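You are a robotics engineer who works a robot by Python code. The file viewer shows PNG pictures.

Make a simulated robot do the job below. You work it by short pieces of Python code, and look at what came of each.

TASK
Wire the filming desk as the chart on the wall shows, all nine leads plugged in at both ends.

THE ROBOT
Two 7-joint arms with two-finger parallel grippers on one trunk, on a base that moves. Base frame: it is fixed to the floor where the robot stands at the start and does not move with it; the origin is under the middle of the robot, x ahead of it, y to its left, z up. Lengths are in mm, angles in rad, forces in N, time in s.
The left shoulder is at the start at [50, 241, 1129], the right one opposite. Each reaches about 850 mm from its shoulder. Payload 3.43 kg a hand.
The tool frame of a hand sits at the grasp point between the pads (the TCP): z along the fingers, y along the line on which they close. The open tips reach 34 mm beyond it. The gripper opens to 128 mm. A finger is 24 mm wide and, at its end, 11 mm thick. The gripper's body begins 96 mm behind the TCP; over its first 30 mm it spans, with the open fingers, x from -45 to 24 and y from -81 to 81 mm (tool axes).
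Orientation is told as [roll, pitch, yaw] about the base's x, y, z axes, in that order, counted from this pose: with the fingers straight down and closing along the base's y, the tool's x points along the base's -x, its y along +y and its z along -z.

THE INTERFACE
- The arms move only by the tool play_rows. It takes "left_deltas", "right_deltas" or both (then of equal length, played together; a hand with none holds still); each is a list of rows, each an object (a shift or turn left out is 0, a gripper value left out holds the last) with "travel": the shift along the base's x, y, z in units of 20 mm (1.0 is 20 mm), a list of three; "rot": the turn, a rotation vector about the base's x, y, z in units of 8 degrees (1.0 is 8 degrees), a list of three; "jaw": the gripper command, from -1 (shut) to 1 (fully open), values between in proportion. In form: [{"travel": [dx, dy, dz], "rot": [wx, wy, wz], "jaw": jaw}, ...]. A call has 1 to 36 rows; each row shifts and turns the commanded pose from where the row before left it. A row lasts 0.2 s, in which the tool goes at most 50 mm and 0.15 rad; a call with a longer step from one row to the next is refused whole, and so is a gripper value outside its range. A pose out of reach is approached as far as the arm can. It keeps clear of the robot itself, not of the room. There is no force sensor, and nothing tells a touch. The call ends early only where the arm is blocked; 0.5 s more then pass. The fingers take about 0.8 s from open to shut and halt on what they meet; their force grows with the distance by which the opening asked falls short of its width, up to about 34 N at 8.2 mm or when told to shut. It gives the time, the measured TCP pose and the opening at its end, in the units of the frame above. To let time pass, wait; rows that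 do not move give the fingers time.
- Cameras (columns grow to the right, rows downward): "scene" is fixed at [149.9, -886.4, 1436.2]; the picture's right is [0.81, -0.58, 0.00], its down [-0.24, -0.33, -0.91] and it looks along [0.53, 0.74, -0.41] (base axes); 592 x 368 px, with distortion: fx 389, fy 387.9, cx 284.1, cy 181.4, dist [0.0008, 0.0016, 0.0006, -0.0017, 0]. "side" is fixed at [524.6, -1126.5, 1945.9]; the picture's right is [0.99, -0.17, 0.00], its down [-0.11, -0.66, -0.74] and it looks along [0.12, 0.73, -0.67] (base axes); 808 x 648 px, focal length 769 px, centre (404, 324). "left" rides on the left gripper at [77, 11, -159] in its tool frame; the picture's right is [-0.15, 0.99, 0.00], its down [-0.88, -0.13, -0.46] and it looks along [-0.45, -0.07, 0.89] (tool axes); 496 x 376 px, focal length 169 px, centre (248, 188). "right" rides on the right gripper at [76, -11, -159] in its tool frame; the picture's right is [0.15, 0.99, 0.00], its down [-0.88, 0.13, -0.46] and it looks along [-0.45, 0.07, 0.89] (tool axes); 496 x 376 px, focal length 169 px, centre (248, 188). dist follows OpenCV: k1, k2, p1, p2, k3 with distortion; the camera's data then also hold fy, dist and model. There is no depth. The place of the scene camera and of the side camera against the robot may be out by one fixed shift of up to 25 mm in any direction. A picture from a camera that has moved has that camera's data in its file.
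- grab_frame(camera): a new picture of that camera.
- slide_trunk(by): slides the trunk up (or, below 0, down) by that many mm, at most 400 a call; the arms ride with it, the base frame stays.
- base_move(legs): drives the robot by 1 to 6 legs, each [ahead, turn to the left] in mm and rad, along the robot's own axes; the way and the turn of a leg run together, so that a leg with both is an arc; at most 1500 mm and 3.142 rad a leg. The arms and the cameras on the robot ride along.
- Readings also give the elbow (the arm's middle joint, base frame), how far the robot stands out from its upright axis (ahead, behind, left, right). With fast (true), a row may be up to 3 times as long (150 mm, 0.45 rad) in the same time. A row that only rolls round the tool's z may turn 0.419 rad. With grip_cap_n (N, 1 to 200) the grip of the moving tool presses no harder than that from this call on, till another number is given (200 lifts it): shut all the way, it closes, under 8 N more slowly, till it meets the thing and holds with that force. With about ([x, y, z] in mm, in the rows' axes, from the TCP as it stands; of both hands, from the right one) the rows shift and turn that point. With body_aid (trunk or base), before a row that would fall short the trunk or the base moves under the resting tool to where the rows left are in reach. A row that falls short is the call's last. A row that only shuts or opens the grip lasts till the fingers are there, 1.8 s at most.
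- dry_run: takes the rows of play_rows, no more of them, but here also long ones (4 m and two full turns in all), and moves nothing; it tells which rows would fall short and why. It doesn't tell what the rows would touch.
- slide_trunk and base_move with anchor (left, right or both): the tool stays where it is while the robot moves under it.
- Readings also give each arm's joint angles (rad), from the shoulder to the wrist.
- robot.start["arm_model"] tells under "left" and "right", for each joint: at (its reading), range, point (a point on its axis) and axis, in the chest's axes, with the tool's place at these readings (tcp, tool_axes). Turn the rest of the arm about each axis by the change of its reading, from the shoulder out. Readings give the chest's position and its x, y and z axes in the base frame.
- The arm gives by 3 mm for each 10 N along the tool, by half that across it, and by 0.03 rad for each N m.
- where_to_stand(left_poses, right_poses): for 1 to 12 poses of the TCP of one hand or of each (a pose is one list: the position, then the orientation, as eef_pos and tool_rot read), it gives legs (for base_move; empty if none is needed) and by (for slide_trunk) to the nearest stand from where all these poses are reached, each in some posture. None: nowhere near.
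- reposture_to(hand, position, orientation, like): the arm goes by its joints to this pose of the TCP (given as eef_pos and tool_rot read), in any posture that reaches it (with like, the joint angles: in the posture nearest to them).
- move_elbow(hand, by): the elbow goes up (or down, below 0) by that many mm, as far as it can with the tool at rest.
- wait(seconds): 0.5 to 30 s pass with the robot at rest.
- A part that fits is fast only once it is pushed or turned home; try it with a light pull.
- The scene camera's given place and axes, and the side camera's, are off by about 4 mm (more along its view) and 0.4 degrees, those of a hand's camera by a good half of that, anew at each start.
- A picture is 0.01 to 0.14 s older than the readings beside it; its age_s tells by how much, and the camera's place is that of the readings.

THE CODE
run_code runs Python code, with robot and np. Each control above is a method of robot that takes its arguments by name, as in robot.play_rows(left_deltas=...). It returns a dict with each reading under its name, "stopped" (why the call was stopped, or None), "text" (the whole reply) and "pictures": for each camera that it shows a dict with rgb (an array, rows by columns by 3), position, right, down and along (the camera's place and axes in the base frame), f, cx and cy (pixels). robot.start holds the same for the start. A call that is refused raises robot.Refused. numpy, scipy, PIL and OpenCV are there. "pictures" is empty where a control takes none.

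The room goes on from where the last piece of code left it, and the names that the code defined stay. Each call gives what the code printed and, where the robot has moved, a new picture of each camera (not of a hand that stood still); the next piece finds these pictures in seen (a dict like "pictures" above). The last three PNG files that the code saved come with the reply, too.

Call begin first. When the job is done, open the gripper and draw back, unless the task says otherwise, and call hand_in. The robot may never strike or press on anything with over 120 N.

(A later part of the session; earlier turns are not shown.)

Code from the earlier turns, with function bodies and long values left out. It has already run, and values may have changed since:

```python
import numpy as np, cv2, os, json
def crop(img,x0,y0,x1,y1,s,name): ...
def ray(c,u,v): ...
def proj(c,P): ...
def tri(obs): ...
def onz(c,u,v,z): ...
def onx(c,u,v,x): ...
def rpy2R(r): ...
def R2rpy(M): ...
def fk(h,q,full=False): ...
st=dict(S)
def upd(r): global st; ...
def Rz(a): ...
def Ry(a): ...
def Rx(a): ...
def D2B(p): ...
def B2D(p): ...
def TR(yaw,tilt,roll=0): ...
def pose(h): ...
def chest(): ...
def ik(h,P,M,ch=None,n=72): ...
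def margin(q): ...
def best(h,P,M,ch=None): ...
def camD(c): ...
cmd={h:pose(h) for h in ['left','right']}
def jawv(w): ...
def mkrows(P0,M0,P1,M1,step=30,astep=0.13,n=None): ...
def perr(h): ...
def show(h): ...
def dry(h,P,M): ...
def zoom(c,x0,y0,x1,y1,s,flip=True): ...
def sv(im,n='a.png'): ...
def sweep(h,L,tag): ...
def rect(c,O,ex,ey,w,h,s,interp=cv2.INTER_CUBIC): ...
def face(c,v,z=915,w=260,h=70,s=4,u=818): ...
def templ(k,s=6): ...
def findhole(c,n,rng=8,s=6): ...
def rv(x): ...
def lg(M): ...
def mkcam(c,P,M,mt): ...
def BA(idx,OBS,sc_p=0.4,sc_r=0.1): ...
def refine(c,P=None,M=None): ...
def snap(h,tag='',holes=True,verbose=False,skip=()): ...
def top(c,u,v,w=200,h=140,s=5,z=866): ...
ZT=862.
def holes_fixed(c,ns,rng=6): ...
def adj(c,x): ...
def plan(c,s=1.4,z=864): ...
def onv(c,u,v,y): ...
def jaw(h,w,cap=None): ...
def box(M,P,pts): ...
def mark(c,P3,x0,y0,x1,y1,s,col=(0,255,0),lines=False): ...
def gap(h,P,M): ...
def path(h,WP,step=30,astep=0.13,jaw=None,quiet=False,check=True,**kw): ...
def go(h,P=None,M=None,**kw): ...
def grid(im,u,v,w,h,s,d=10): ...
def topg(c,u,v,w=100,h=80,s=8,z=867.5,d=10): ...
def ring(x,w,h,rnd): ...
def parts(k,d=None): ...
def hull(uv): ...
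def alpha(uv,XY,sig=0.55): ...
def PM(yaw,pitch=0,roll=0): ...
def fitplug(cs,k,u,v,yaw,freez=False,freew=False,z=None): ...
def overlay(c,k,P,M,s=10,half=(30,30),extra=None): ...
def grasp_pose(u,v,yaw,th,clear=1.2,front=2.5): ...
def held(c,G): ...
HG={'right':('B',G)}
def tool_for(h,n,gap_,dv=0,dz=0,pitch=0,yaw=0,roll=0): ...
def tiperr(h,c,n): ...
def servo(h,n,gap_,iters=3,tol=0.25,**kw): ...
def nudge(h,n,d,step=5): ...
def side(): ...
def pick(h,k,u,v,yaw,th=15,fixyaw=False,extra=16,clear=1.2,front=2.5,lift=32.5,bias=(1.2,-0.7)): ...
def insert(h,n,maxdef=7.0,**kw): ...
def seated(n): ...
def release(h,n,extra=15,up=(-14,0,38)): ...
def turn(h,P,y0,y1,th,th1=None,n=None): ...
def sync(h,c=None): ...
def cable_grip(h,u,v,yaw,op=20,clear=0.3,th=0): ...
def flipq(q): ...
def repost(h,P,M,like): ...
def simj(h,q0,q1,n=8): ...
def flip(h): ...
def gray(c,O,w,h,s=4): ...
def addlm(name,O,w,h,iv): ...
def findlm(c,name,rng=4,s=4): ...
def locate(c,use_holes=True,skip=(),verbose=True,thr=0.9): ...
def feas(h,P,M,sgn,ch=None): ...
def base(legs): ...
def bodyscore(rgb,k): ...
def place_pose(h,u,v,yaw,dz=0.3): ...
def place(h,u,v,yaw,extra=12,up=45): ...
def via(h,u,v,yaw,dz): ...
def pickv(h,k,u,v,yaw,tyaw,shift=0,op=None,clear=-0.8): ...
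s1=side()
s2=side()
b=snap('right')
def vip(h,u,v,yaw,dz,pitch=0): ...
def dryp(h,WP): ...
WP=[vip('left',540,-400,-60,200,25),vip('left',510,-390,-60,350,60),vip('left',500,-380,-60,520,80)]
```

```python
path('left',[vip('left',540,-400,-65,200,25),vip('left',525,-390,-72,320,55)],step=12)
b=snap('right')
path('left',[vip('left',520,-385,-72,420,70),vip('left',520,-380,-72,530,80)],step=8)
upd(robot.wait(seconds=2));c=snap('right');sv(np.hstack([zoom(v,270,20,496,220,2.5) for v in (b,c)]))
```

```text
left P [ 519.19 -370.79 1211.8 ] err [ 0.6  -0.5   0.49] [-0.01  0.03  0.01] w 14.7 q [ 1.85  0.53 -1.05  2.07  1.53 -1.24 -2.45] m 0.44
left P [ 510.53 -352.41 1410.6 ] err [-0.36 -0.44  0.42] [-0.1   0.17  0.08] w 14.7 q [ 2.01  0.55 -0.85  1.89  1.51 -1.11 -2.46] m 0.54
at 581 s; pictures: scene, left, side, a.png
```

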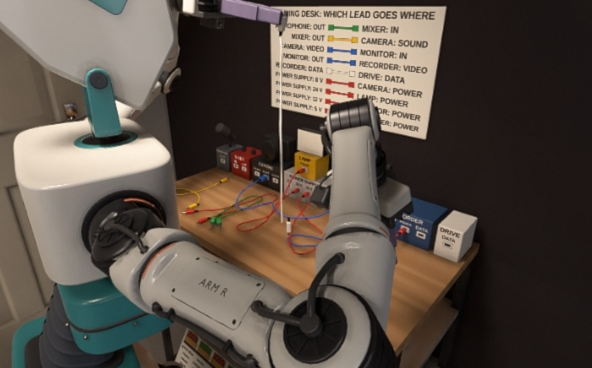

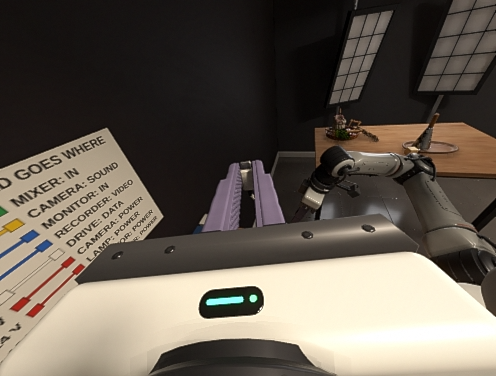

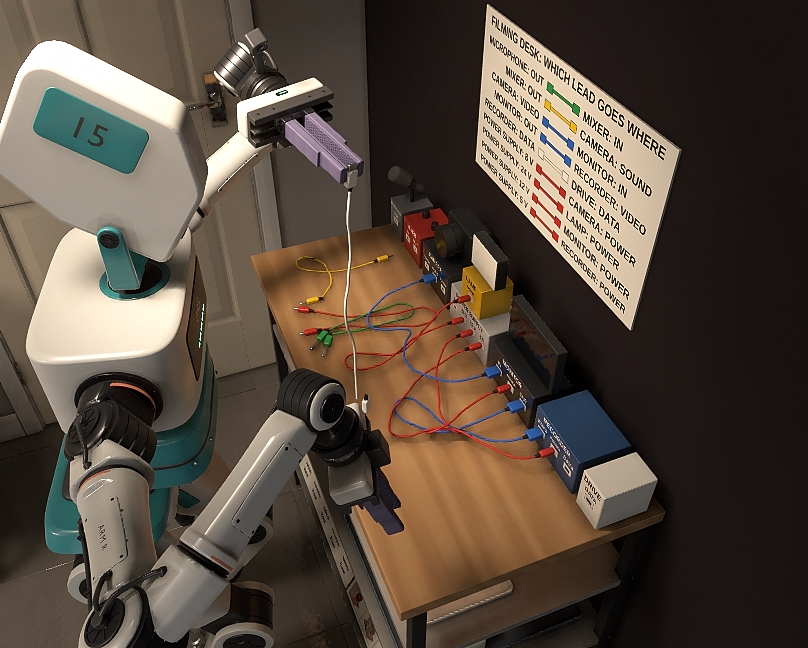

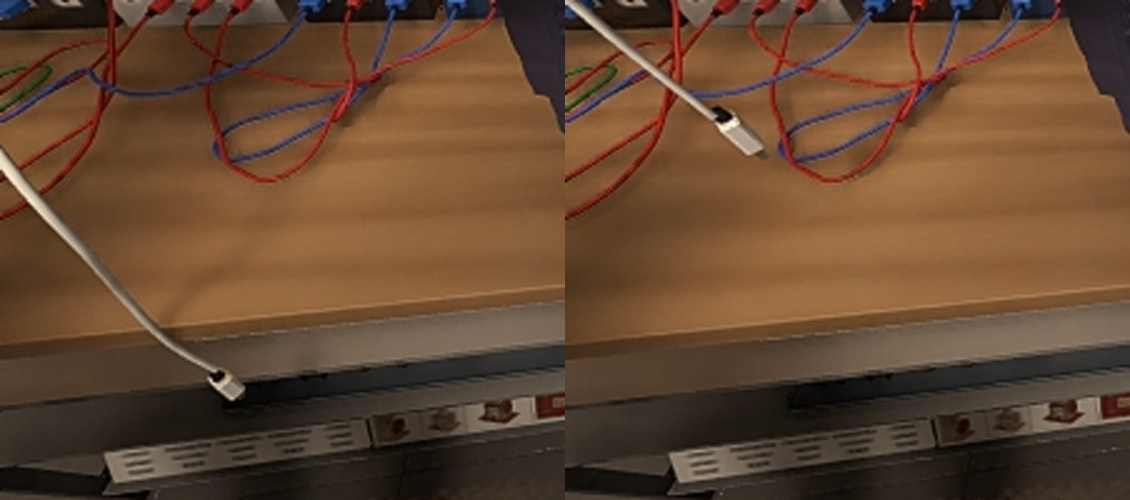

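```python
ims=[]
for i in range(3):
    upd(robot.wait(seconds=1.3));s1=side();c=snap('right');sc1=snap('scene')
    ims.append(np.hstack([zoom(s1,335,375,395,435,5,False),zoom(sc1,260,200,320,260,5,False),zoom(c,400,140,460,200,5)]))
sv(np.vstack(ims))
```

```text
at 589 s; pictures: scene, side, a.png
```

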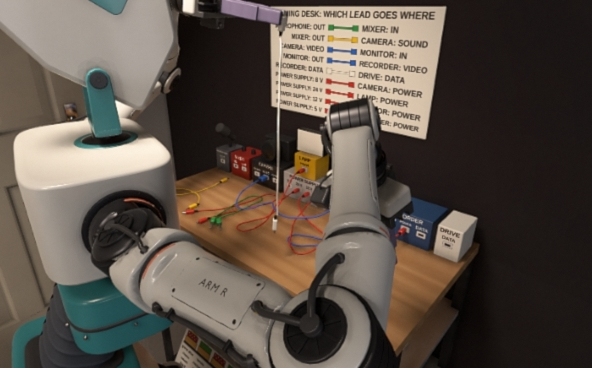

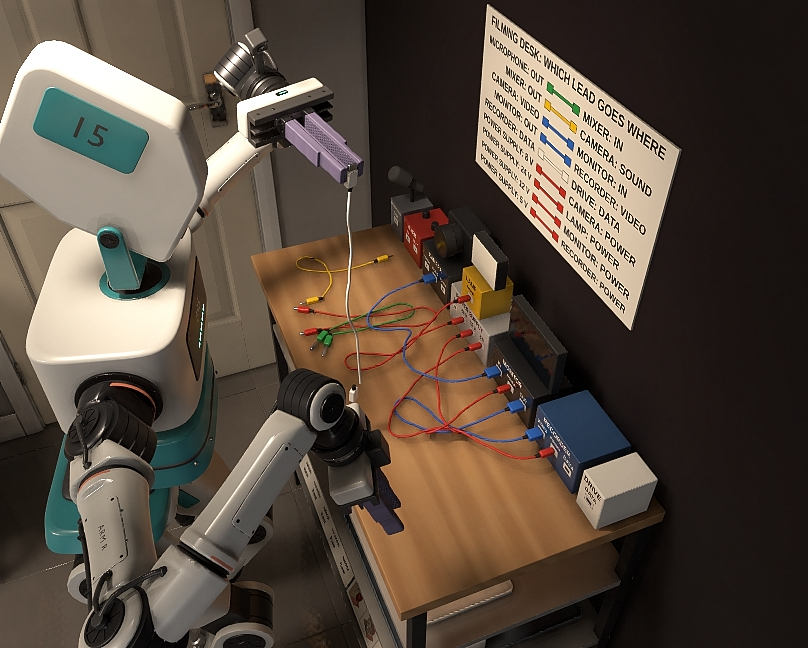

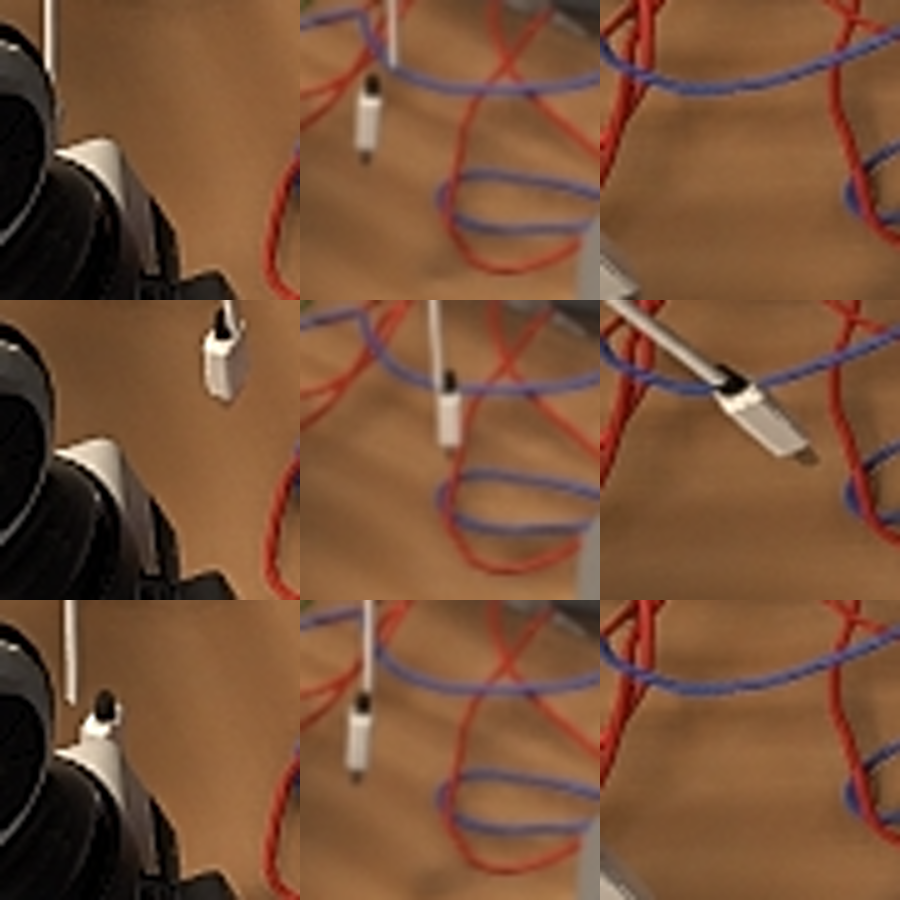

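```python
path('left',[vip('left',545,-190,-55,540,80)],step=8)
q0=np.array(st['right_joint angles']);print(q0);simj('right',q0,flipq(q0),6)
cp,cR=chest();mn=min(np.linalg.norm((cR@fk('right',q0+(flipq(q0)-q0)*t)[0]+cp-cmd['left'][0])[:2]) for t in np.linspace(0,1,20));print(mn)
if mn>170:
    repost('right',*cmd['right'],flipq(q0))
    go('right',[500,-740,1040],TR(0,20),jaw=128)
```

```text
left P [ 527.8  -166.39 1419.9 ] err [-0.29 -0.53 -0.28] [-0.2   0.31 -0.01] w 14.7 q [ 2.06  0.98 -0.66  2.02  1.71 -1.38 -2.48] m 0.49
[ 2.09  1.34 -1.58  2.15 -1.46  1.68 -2.33]
0.00 [ 459.73 -653.32 1060.64] [ 0.33 -0.09 -0.94]
0.17 [ 485.42 -493.   1123.38] [ 0.44  0.59 -0.67]
0.33 [ 508.04 -434.76 1265.43] [ 0.54  0.84 -0.07]
0.50 [ 562.18 -504.19 1361.45] [0.77 0.55 0.34]
0.67 [ 613.42 -616.43 1319.58] [0.98 0.07 0.16]
0.83 [ 588.57 -670.81 1176.32] [ 0.88 -0.16 -0.45]
1.00 [ 459.72 -653.3  1060.48] [ 0.33 -0.09 -0.94]
269.4367048795035
right P [ 460.31 -654.57 1058.7 ] err [ 0.05 -0.22 -1.9 ] [-0.08 -0.1  -0.08] w 25.8 q [ 1.94  1.34 -1.43  2.15  1.66 -1.7   0.82] m 0.31
right P [ 501.43 -739.66 1040.6 ] err [1.43 0.34 0.6 ] [-0.05 -0.11 -0.25] w 127.8 q [ 1.83  1.37 -1.45  1.82  1.64 -1.58  0.22] m 0.43
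at 605 s; pictures: scene, right, left, side
```

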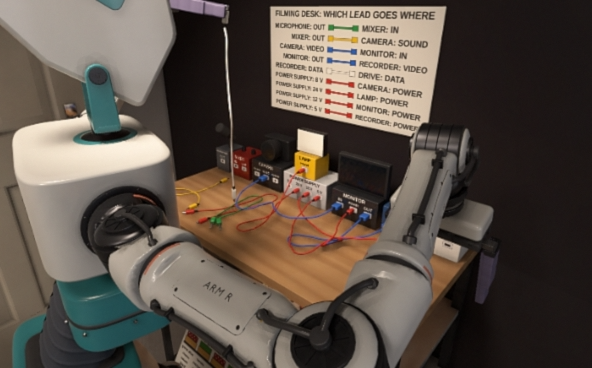

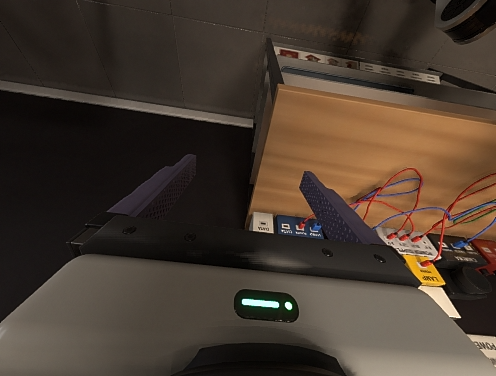

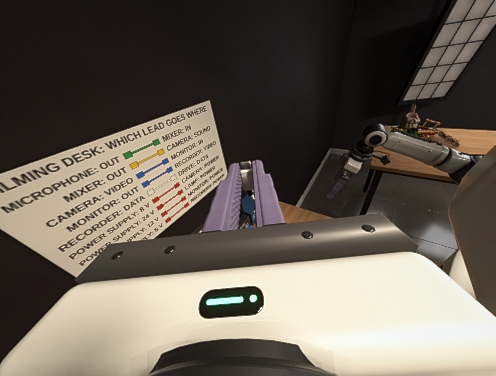

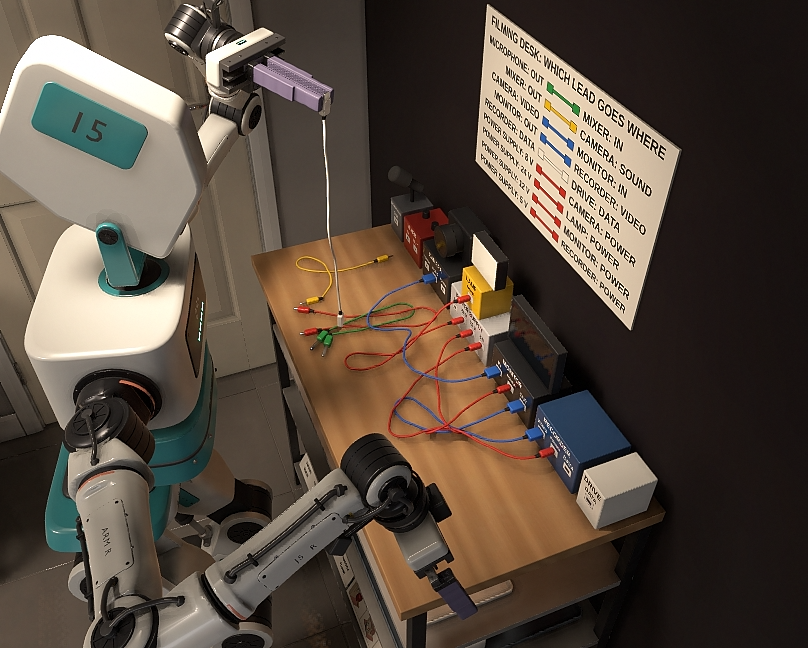

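```python
path('left',[vip('left',560,-400,-62,535,80),vip('left',605,-575,-60,520,80)],step=8)
upd(robot.wait(seconds=6))
path('left',[vip('left',605,-575,-60,470,80),vip('left',595,-555,-60,445,80)],step=5)
upd(robot.wait(seconds=1));s1=side()
path('left',[vip('left',570,-500,-60,405,75),vip('left',545,-440,-60,345,65)],step=6)
upd(robot.wait(seconds=1));s2=side();b=snap('right')
sv(np.hstack([zoom(s,380,430,520,570,3,False) for s in (s1,s2)]));sv(topg(b,600,-560,w=240,h=200,s=3,d=20),'b.png')
```

```text
left P [ 590.   -550.14 1398.4 ] err [-0.26 -0.66 -1.78] [0.02 0.11 0.27] w 14.7 q [ 2.08 -0.02 -1.12  1.3   1.07 -1.01 -2.35] m 0.39
left P [ 579.52 -529.31 1322.8 ] err [-0.74  0.17 -2.38] [0.05 0.18 0.22] w 14.7 q [ 1.94  0.11 -1.18  1.62  0.9  -1.03 -2.14] m 0.51
left P [ 532.42 -420.17 1229.7 ] err [-0.18 -1.65 -2.62] [-0.09  0.2   0.25] w 14.7 q [ 1.91  0.38 -1.15  2.07  1.16 -1.26 -2.08] m 0.45
at 633 s; pictures: scene, left, side, a.png, b.png
```

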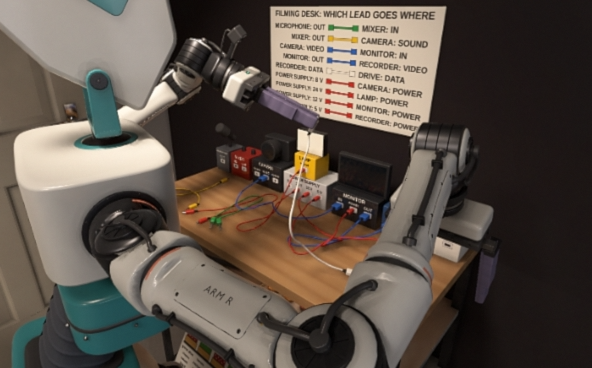

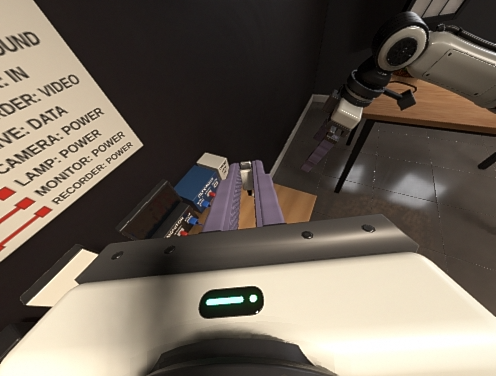

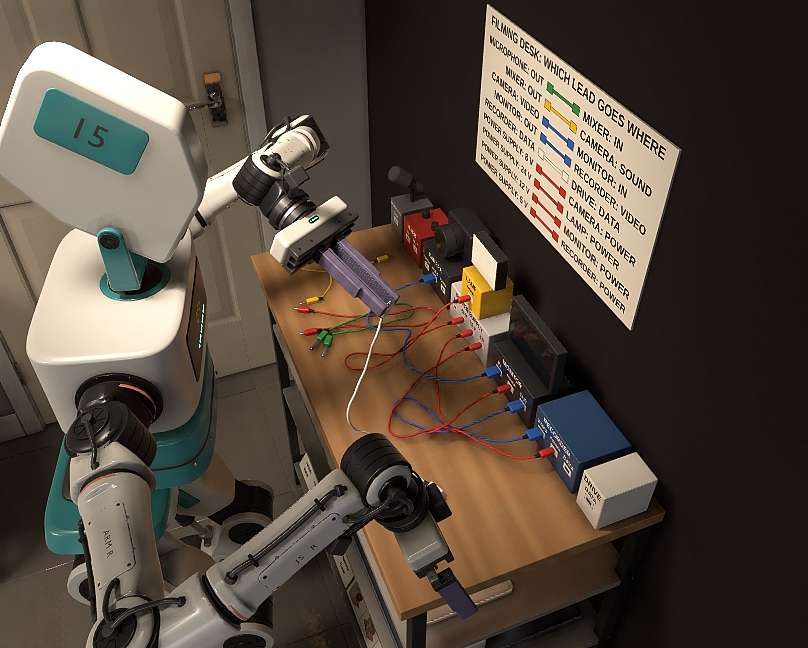

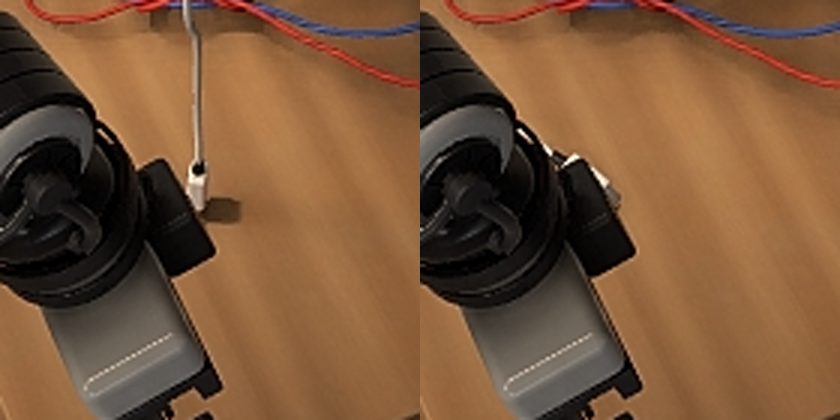

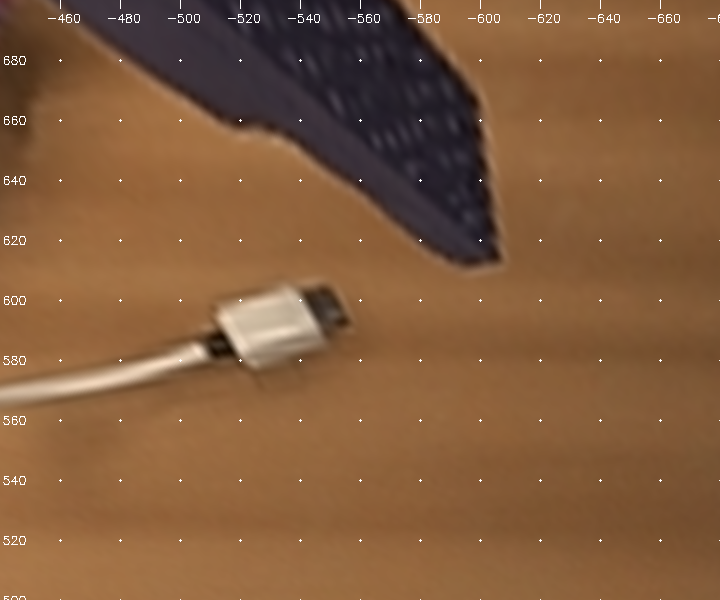

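```python
WP=[vip('left',560,-350,-60,280,35),vip('left',580,-280,-40,220,0),vip('left',590,-230,30,170,0),vip('left',590,-190,95,130,0)]
print(dryp('left',WP))
path('left',WP,step=10)
go('right',[600,-620,1010],TR(0,10),quiet=True)
a=sync('right');sv(topg(a,580,-500,w=340,h=240,s=3,d=20))
```

```text
every row is in reach
left P [ 588.28 -181.91 1024.8 ] err [-0.95 -0.72 -2.69] [-0.37  0.31  0.03] w 14.7 q [ 2.19  0.66 -1.91  1.87  2.06 -1.49 -0.12] m 0.51
at 644 s; pictures: scene, right, left, side, a.png
```

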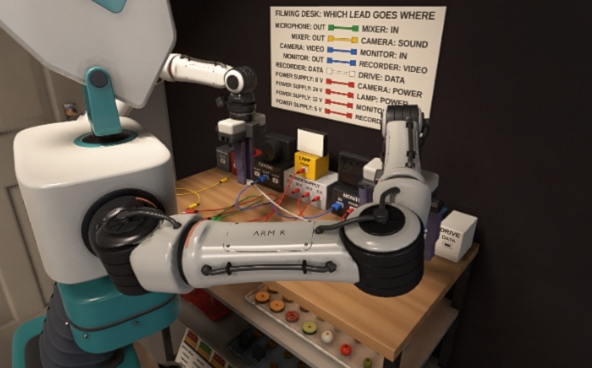

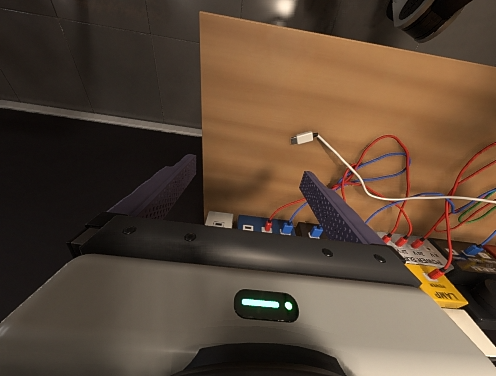

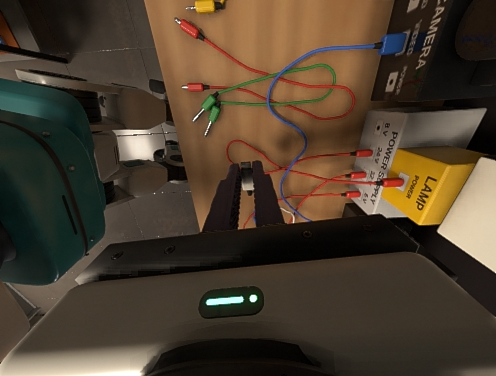

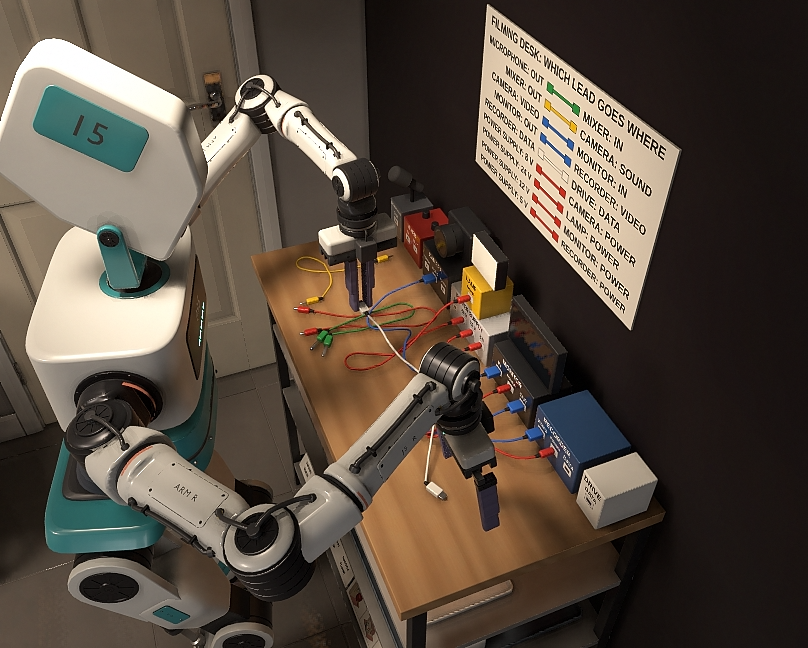

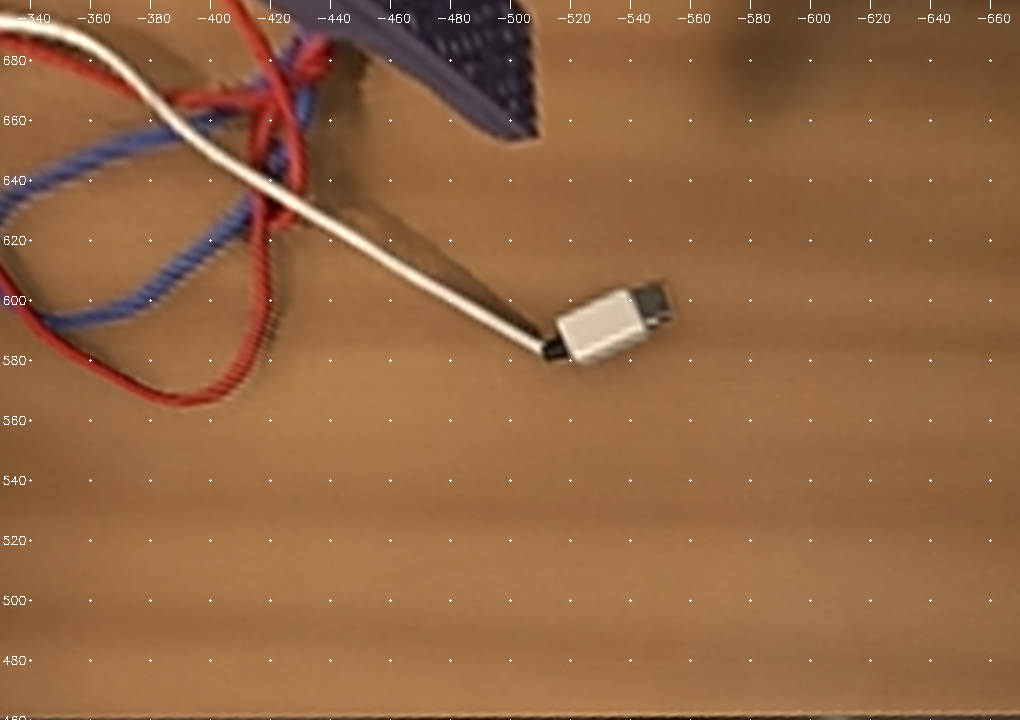

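```python
x=fitplug(a,'U',592,-531,-67);print(x)
path('right',turn('right',[595,-530,975],0,-67,10,15),jaw=50,quiet=True)
e=pick('right','U',x[0],x[1],-67,extra=14,clear=-0.2,bias=(0.2,-1.0))
path('right',turn('right',[660,-565,965],-67,-15,15),step=15,quiet=True)
path('left',[vip('left',575,-290,95,110,0)],step=12)
P,M=tool_for('right','rdata',30)
path('right',[(P+[-15,0,20],M),(P,M)],step=12)
c=sync('right');print(c['nh']);sv(np.hstack([overlay(c,'U',*held(c,HG['right'][1]),s=8,half=(25,30)),overlay(side(),'U',*held(c,HG['right'][1]),s=8,half=(30,30))]))
```

```text
[ 591.15 -530.7   -65.26  866.5    15.  ]
fit [ 590.93 -528.98  -65.51] guess 591.1546934397062 -530.7034774216701 -67
at grasp err [-1.11 -0.94  0.09]
width 14.6
G [-0.98  0.25 33.53]
left P [ 574.83 -283.8  1005.1 ] err [ 0.6  -2.61 -2.39] [-0.14  0.28  0.09] w 14.7 q [ 2.12  0.34 -1.89  1.7   2.08 -1.41  0.  ] m 0.60
right P [ 737.15 -596.65  932.2 ] err [-1.02  0.43  0.05] [ 0.22 -0.18  0.32] w 14.6 q [ 1.64  0.48 -1.6   1.03  1.55 -1.35  0.29] m 0.66
7
at 658 s; pictures: scene, right, left, side, pick.png, a.png
```

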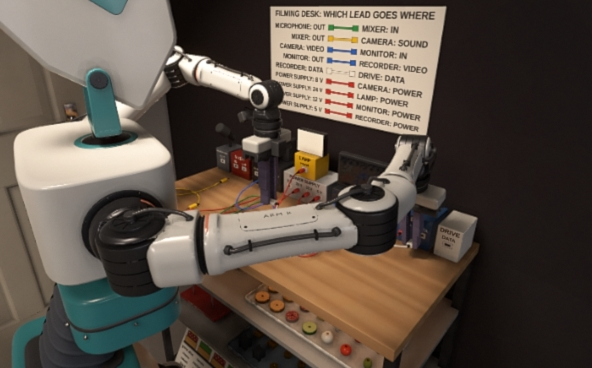

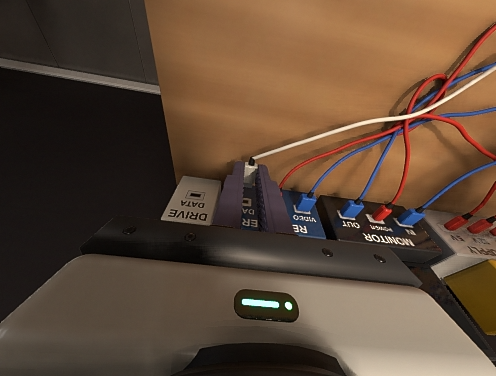

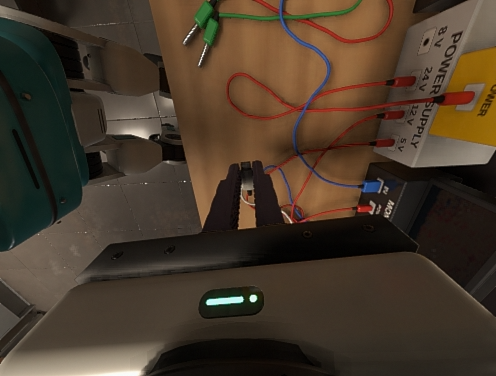

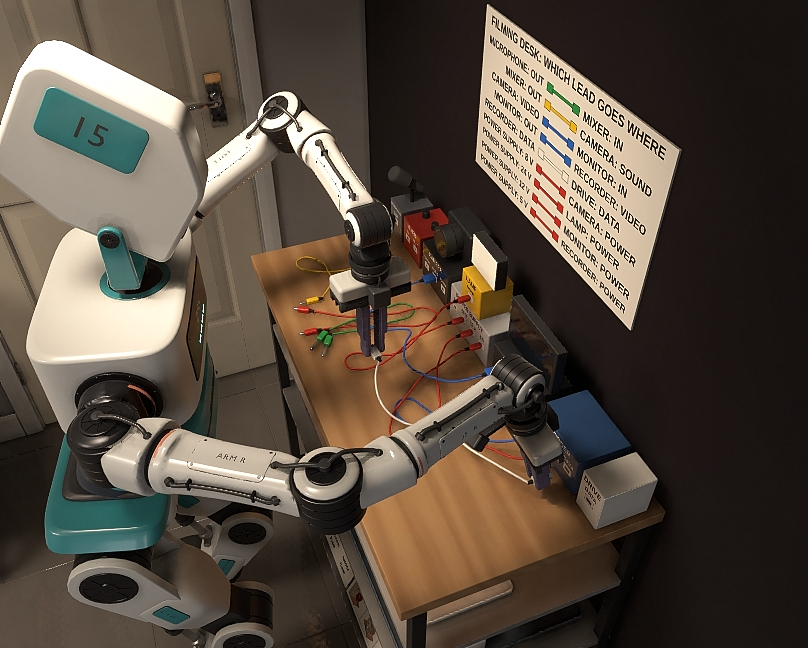

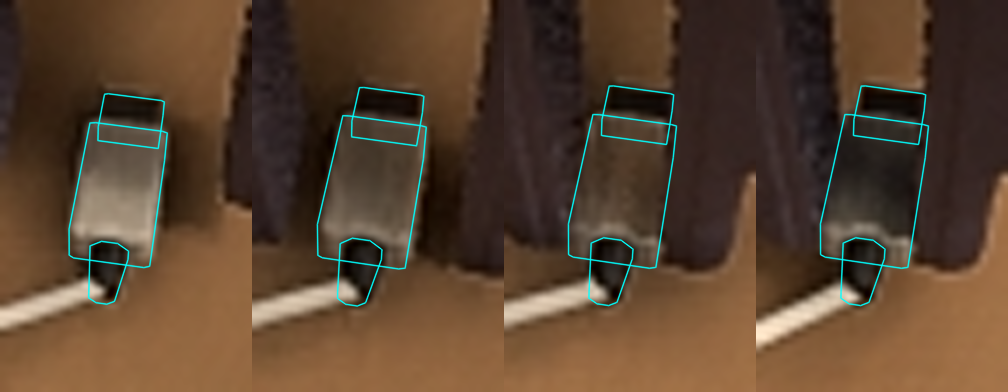

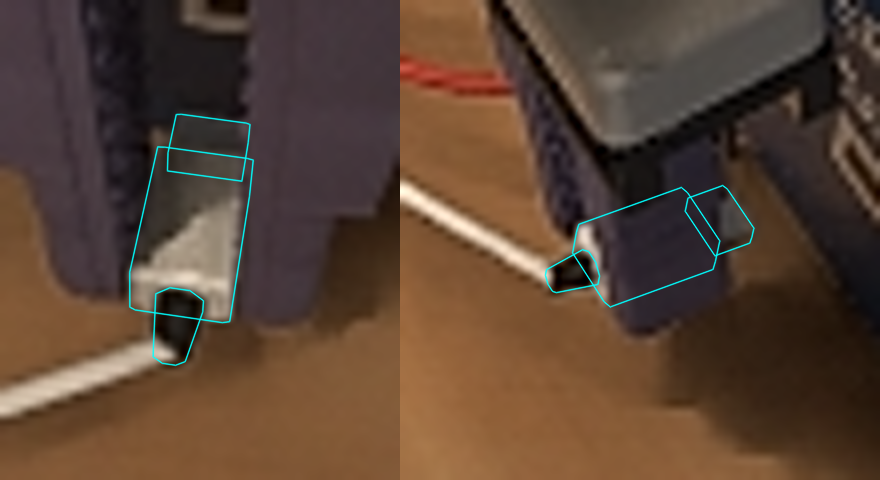

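```python
path('left',[vip('left',575,-310,95,105,0)],step=12,quiet=True);sync('right')
ok,c=insert('right','rdata',maxdef=8)
if ok: release('right','rdata',extra=12)
```

```text
start [-6.56  0.68  0.13] [-0.06  0.14  0.26] 8
pre [-4.32  0.13 -0.3 ] base [-0.7   0.73 -0.  ]
-1.5,0.2,0.6|-0.2 -0.2,-0.1,0.6|0.4 1.0,-0.1,0.5|1.1 2.0,-0.1,0.6|2.1 2.6,-0.2,0.7|3.3 3.3,-0.2,0.6|4.4 6.5,-0.2,0.5|3.2 7.7,-0.2,0.5|4.0 7.7,-0.2,0.5|5.8 ypr [-0.02 -1.37 -0.02] w 14.6 HOME
pull [ 7.71 -0.21  0.57] [ 1.07  0.01 -0.52]
at 669 s; pictures: scene, right, left, side, seat.png
```

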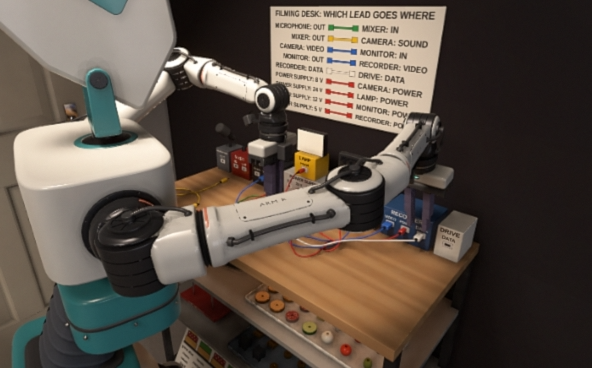

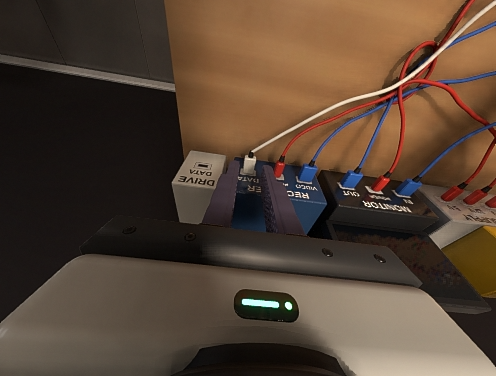

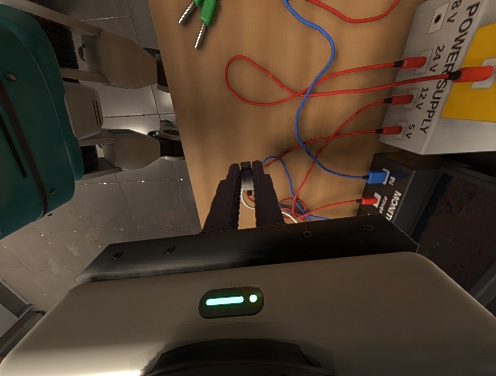

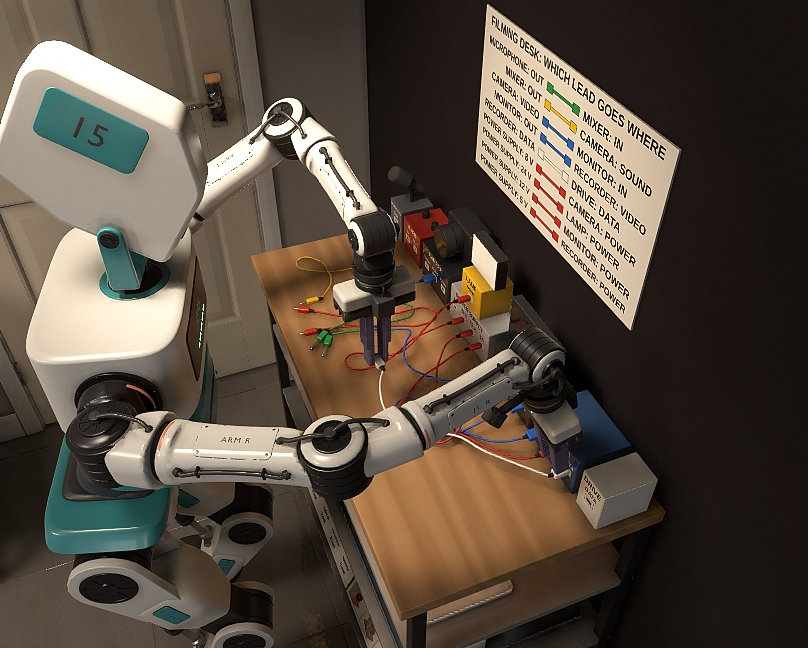

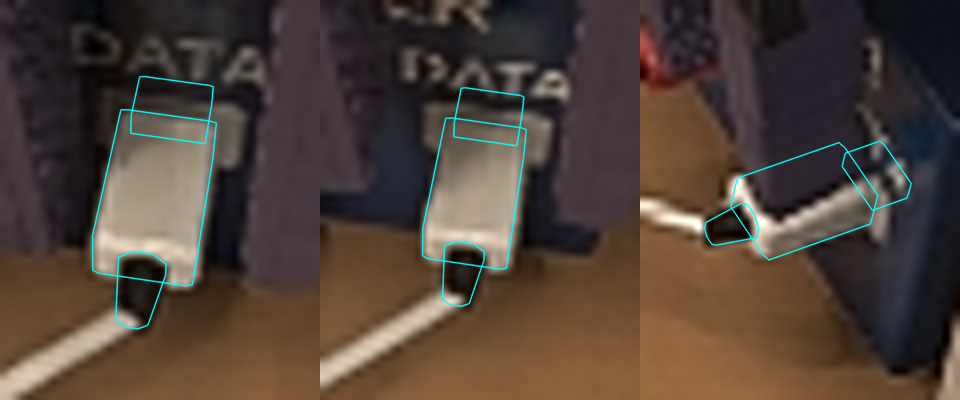

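```python
go('right',[690,-640,1010],TR(0,15),quiet=True);go('right',[560,-720,1040],TR(0,15),quiet=True,jaw=128)
for v in (-340,-370,-400): print(feas('right',*grasp_pose(515,v,110,15),-1))
path('left',[vip('left',535,-350,105,70,0),vip('left',515,-365,108,35,0)],step=12)
f=place('left',515,-365,108)
path('left',[([560,-200,1030],TR(-60,10)),([600,60,1040],TR(0,15))],quiet=True)
go('right',[600,-480,1010],TR(0,10),quiet=True)
a=sync('right');sv(topg(a,580,-450,w=340,h=240,s=3,d=20))
```

```text
0.68(q7 -0.9)
0.66(q7 -1.0)
0.66(q7 -1.0)
left P [ 512.63 -357.78  930.4 ] err [ 0.36 -1.19 -2.09] [-0.27  0.09  0.04] w 14.7 q [ 2.05  0.07 -1.95  1.7   2.04 -1.2   0.44] m 0.47
at 684 s; pictures: scene, right, left, side, a.png
```

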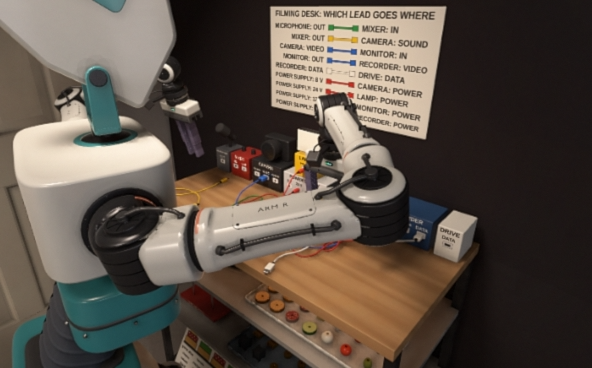

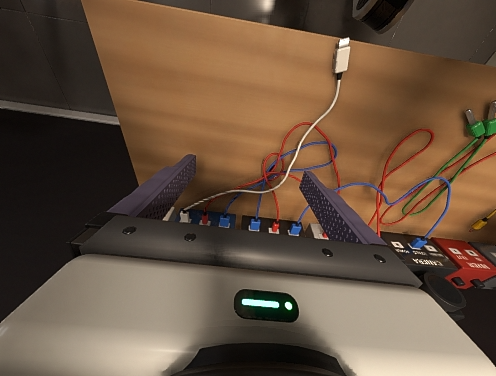

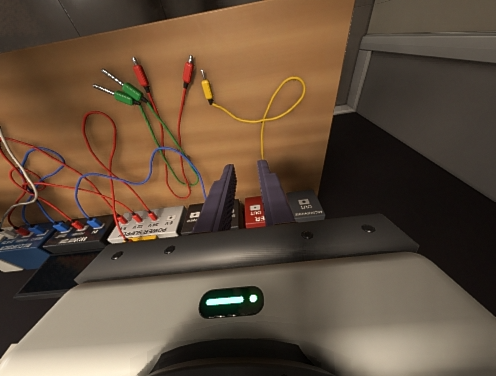

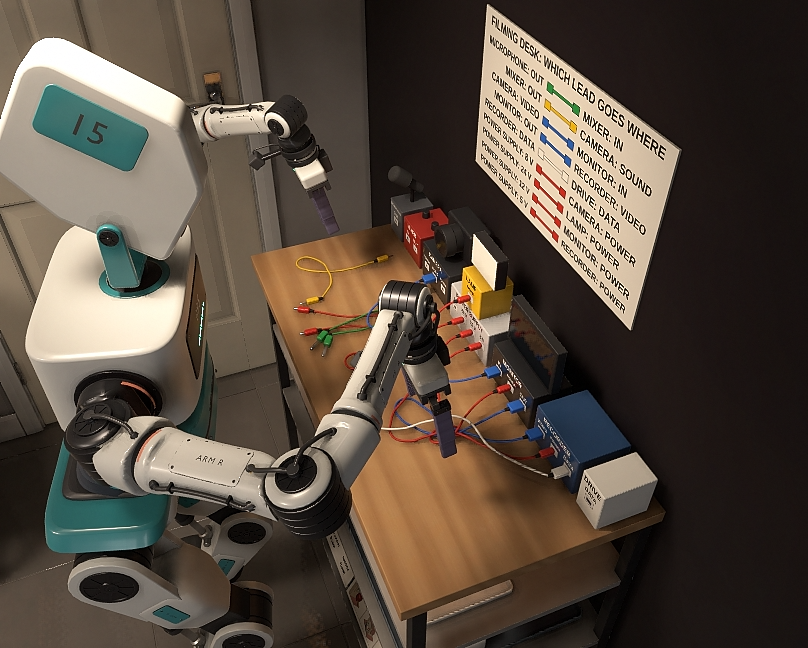

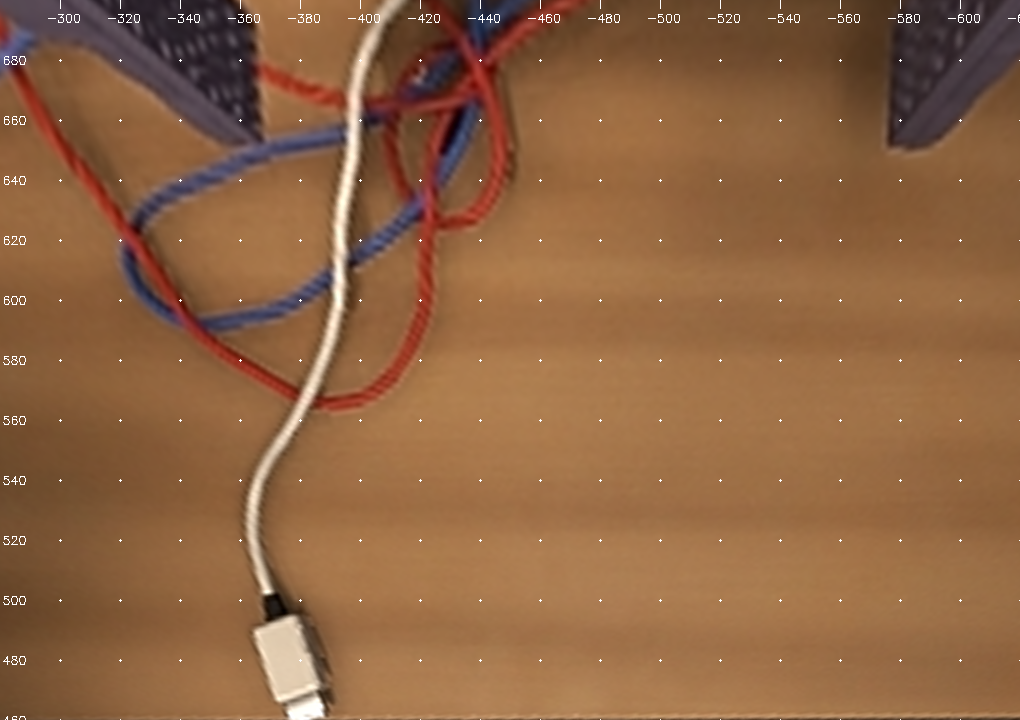

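```python
x=fitplug(a,'U',481,-377,198);print(x,feas('right',*grasp_pose(x[0],x[1],198,15),-1))
path('right',turn('right',[500,-372,965],0,198,10,15),jaw=50)
b=sync('right');x=fitplug(b,'U',*x[:3]);print(x);s1=side()
sv(np.hstack([overlay(v,'U',np.r_[x[:2],x[3]],PM(x[2]),s=7,half=(30,35)) for v in (a,b,s1)]))
```

```text
[ 480.43 -376.19  197.68  866.5    15.  ] 0.59(q7 -2.4)
right P [ 499.1 -371.4  965.5] err [-0.9  0.6  0.5] [-0.07 -0.31  0.47] w 49.9 q [ 1.74  0.29 -1.56  1.67  1.93 -1.79 -2.3 ] m 0.22
[ 469.84 -377.66  177.55  866.5    15.  ]
at 690 s; pictures: scene, right, side, a.png
```

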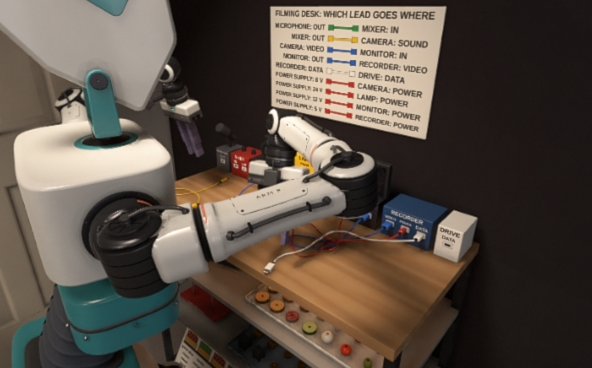

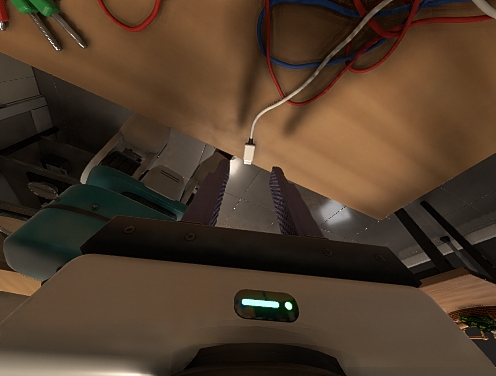

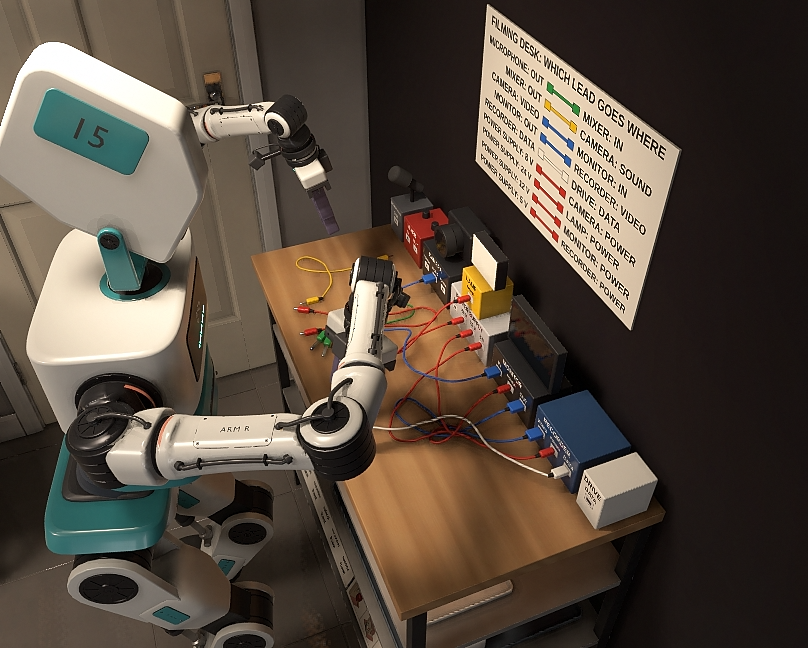

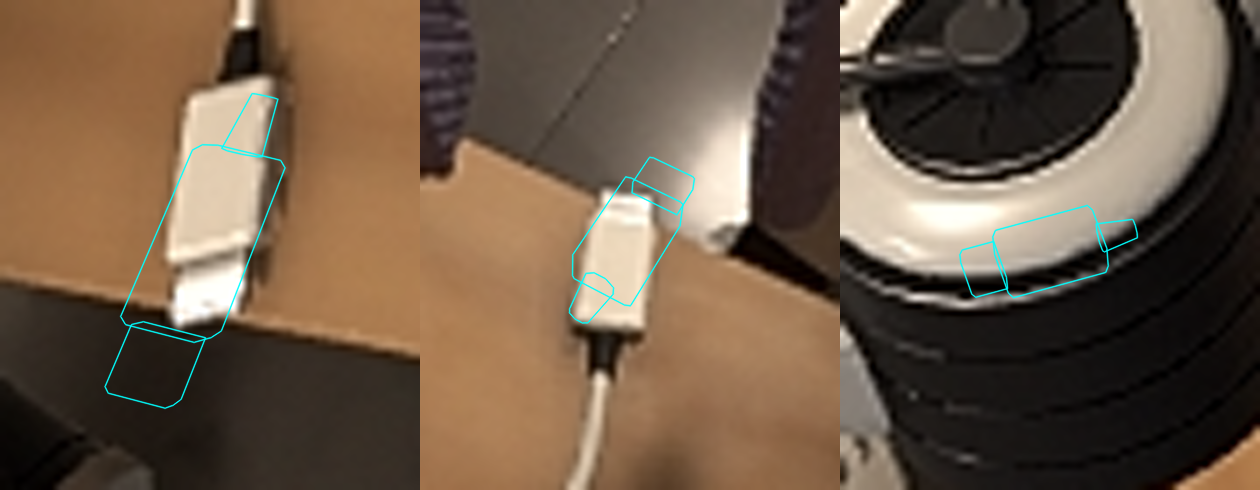

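```python
_bs2=bodyscore
def bodyscore(rgb,k):
    if k=='U':
        f=rgb.astype(float);return np.minimum(_bs2(rgb,k),(f[...,0]-0.72*np.percentile(f[...,0],90))/200)
    return _bs2(rgb,k)
x=fitplug(b,'U',480.4,-376.2,197.7);xa=fitplug(a,'U',480.4,-376.2,197.7);print(x,xa)
sv(np.hstack([overlay(v,'U',np.r_[y[:2],y[3]],PM(y[2]),s=8,half=(25,35)) for v,y in ((a,xa),(b,xa),(b,x))]))
```

```text
[ 477.98 -376.54  199.55  866.5    15.  ] [ 479.88 -375.06  199.51  866.5    15.  ]
at 690 s; pictures: a.png
```

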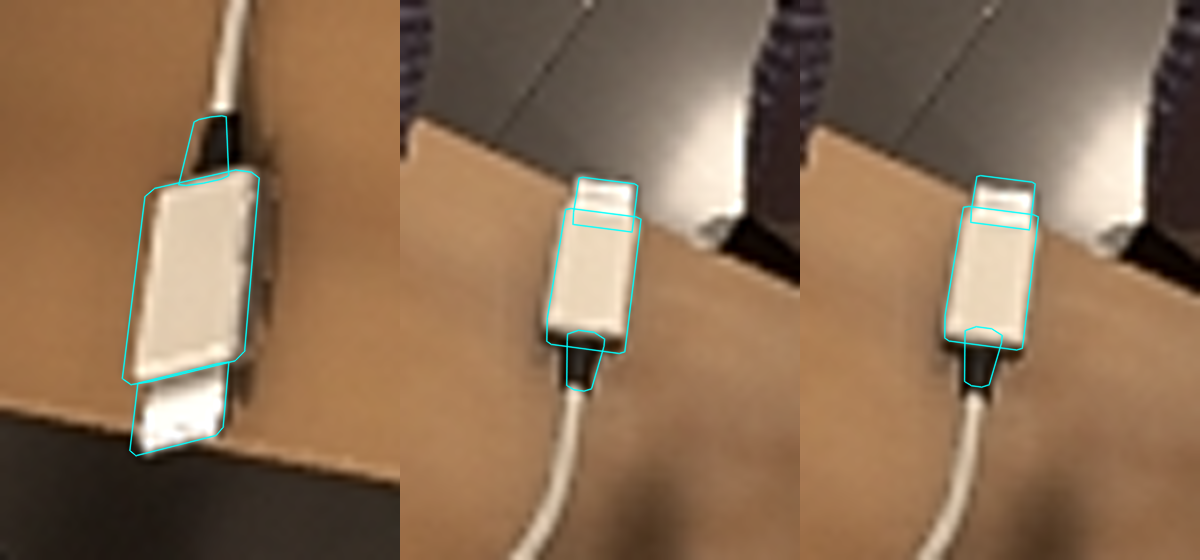

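```python
e=pick('right','U',x[0],x[1],199,extra=14,clear=-0.2,front=4,bias=(-1.0,-1.0))
P,M=tool_for('right','ddata',30)
WP=[([530,-400,1030],TR(190,15)),([570,-480,1080],TR(140,15)),([590,-560,1090],TR(70,15)),([610,-630,1070],TR(10,15)),([660,-664,990],M)]
print(dryp('right',WP+[(P,M),tool_for('right','ddata',-14)]))
path('right',WP,step=18,astep=0.12);s1=side()
path('right',[(P+[-15,0,15],M),(P,M)],step=12)
c=sync('right');print(c['nh']);sv(np.hstack([overlay(c,'U',*held(c,HG['right'][1]),s=8,half=(25,30)),overlay(side(),'U',*held(c,HG['right'][1]),s=8,half=(30,30))]))
```

```text
fit [ 478.9  -376.32  200.  ] guess 477.98400168738874 -376.536721733345 199
at grasp err [-0.35  1.05 -0.11]
width 14.8
G [-1.45  0.25 34.02]
every row is in reach
right P [ 658.25 -662.78  987.7 ] err [-1.75  1.22 -2.3 ] [-0.33 -0.07 -0.12] w 14.7 q [ 2.08  0.73 -2.11  1.33  1.91 -1.24  0.24] m 0.46
right P [ 736.07 -664.09  929.6 ] err [-1.84  0.06 -2.88] [-0.22 -0.64 -0.03] w 14.7 q [ 1.83  0.49 -2.04  0.9   1.94 -1.18  0.08] m 0.53
5
at 707 s; pictures: scene, right, side, pick.png, a.png
```

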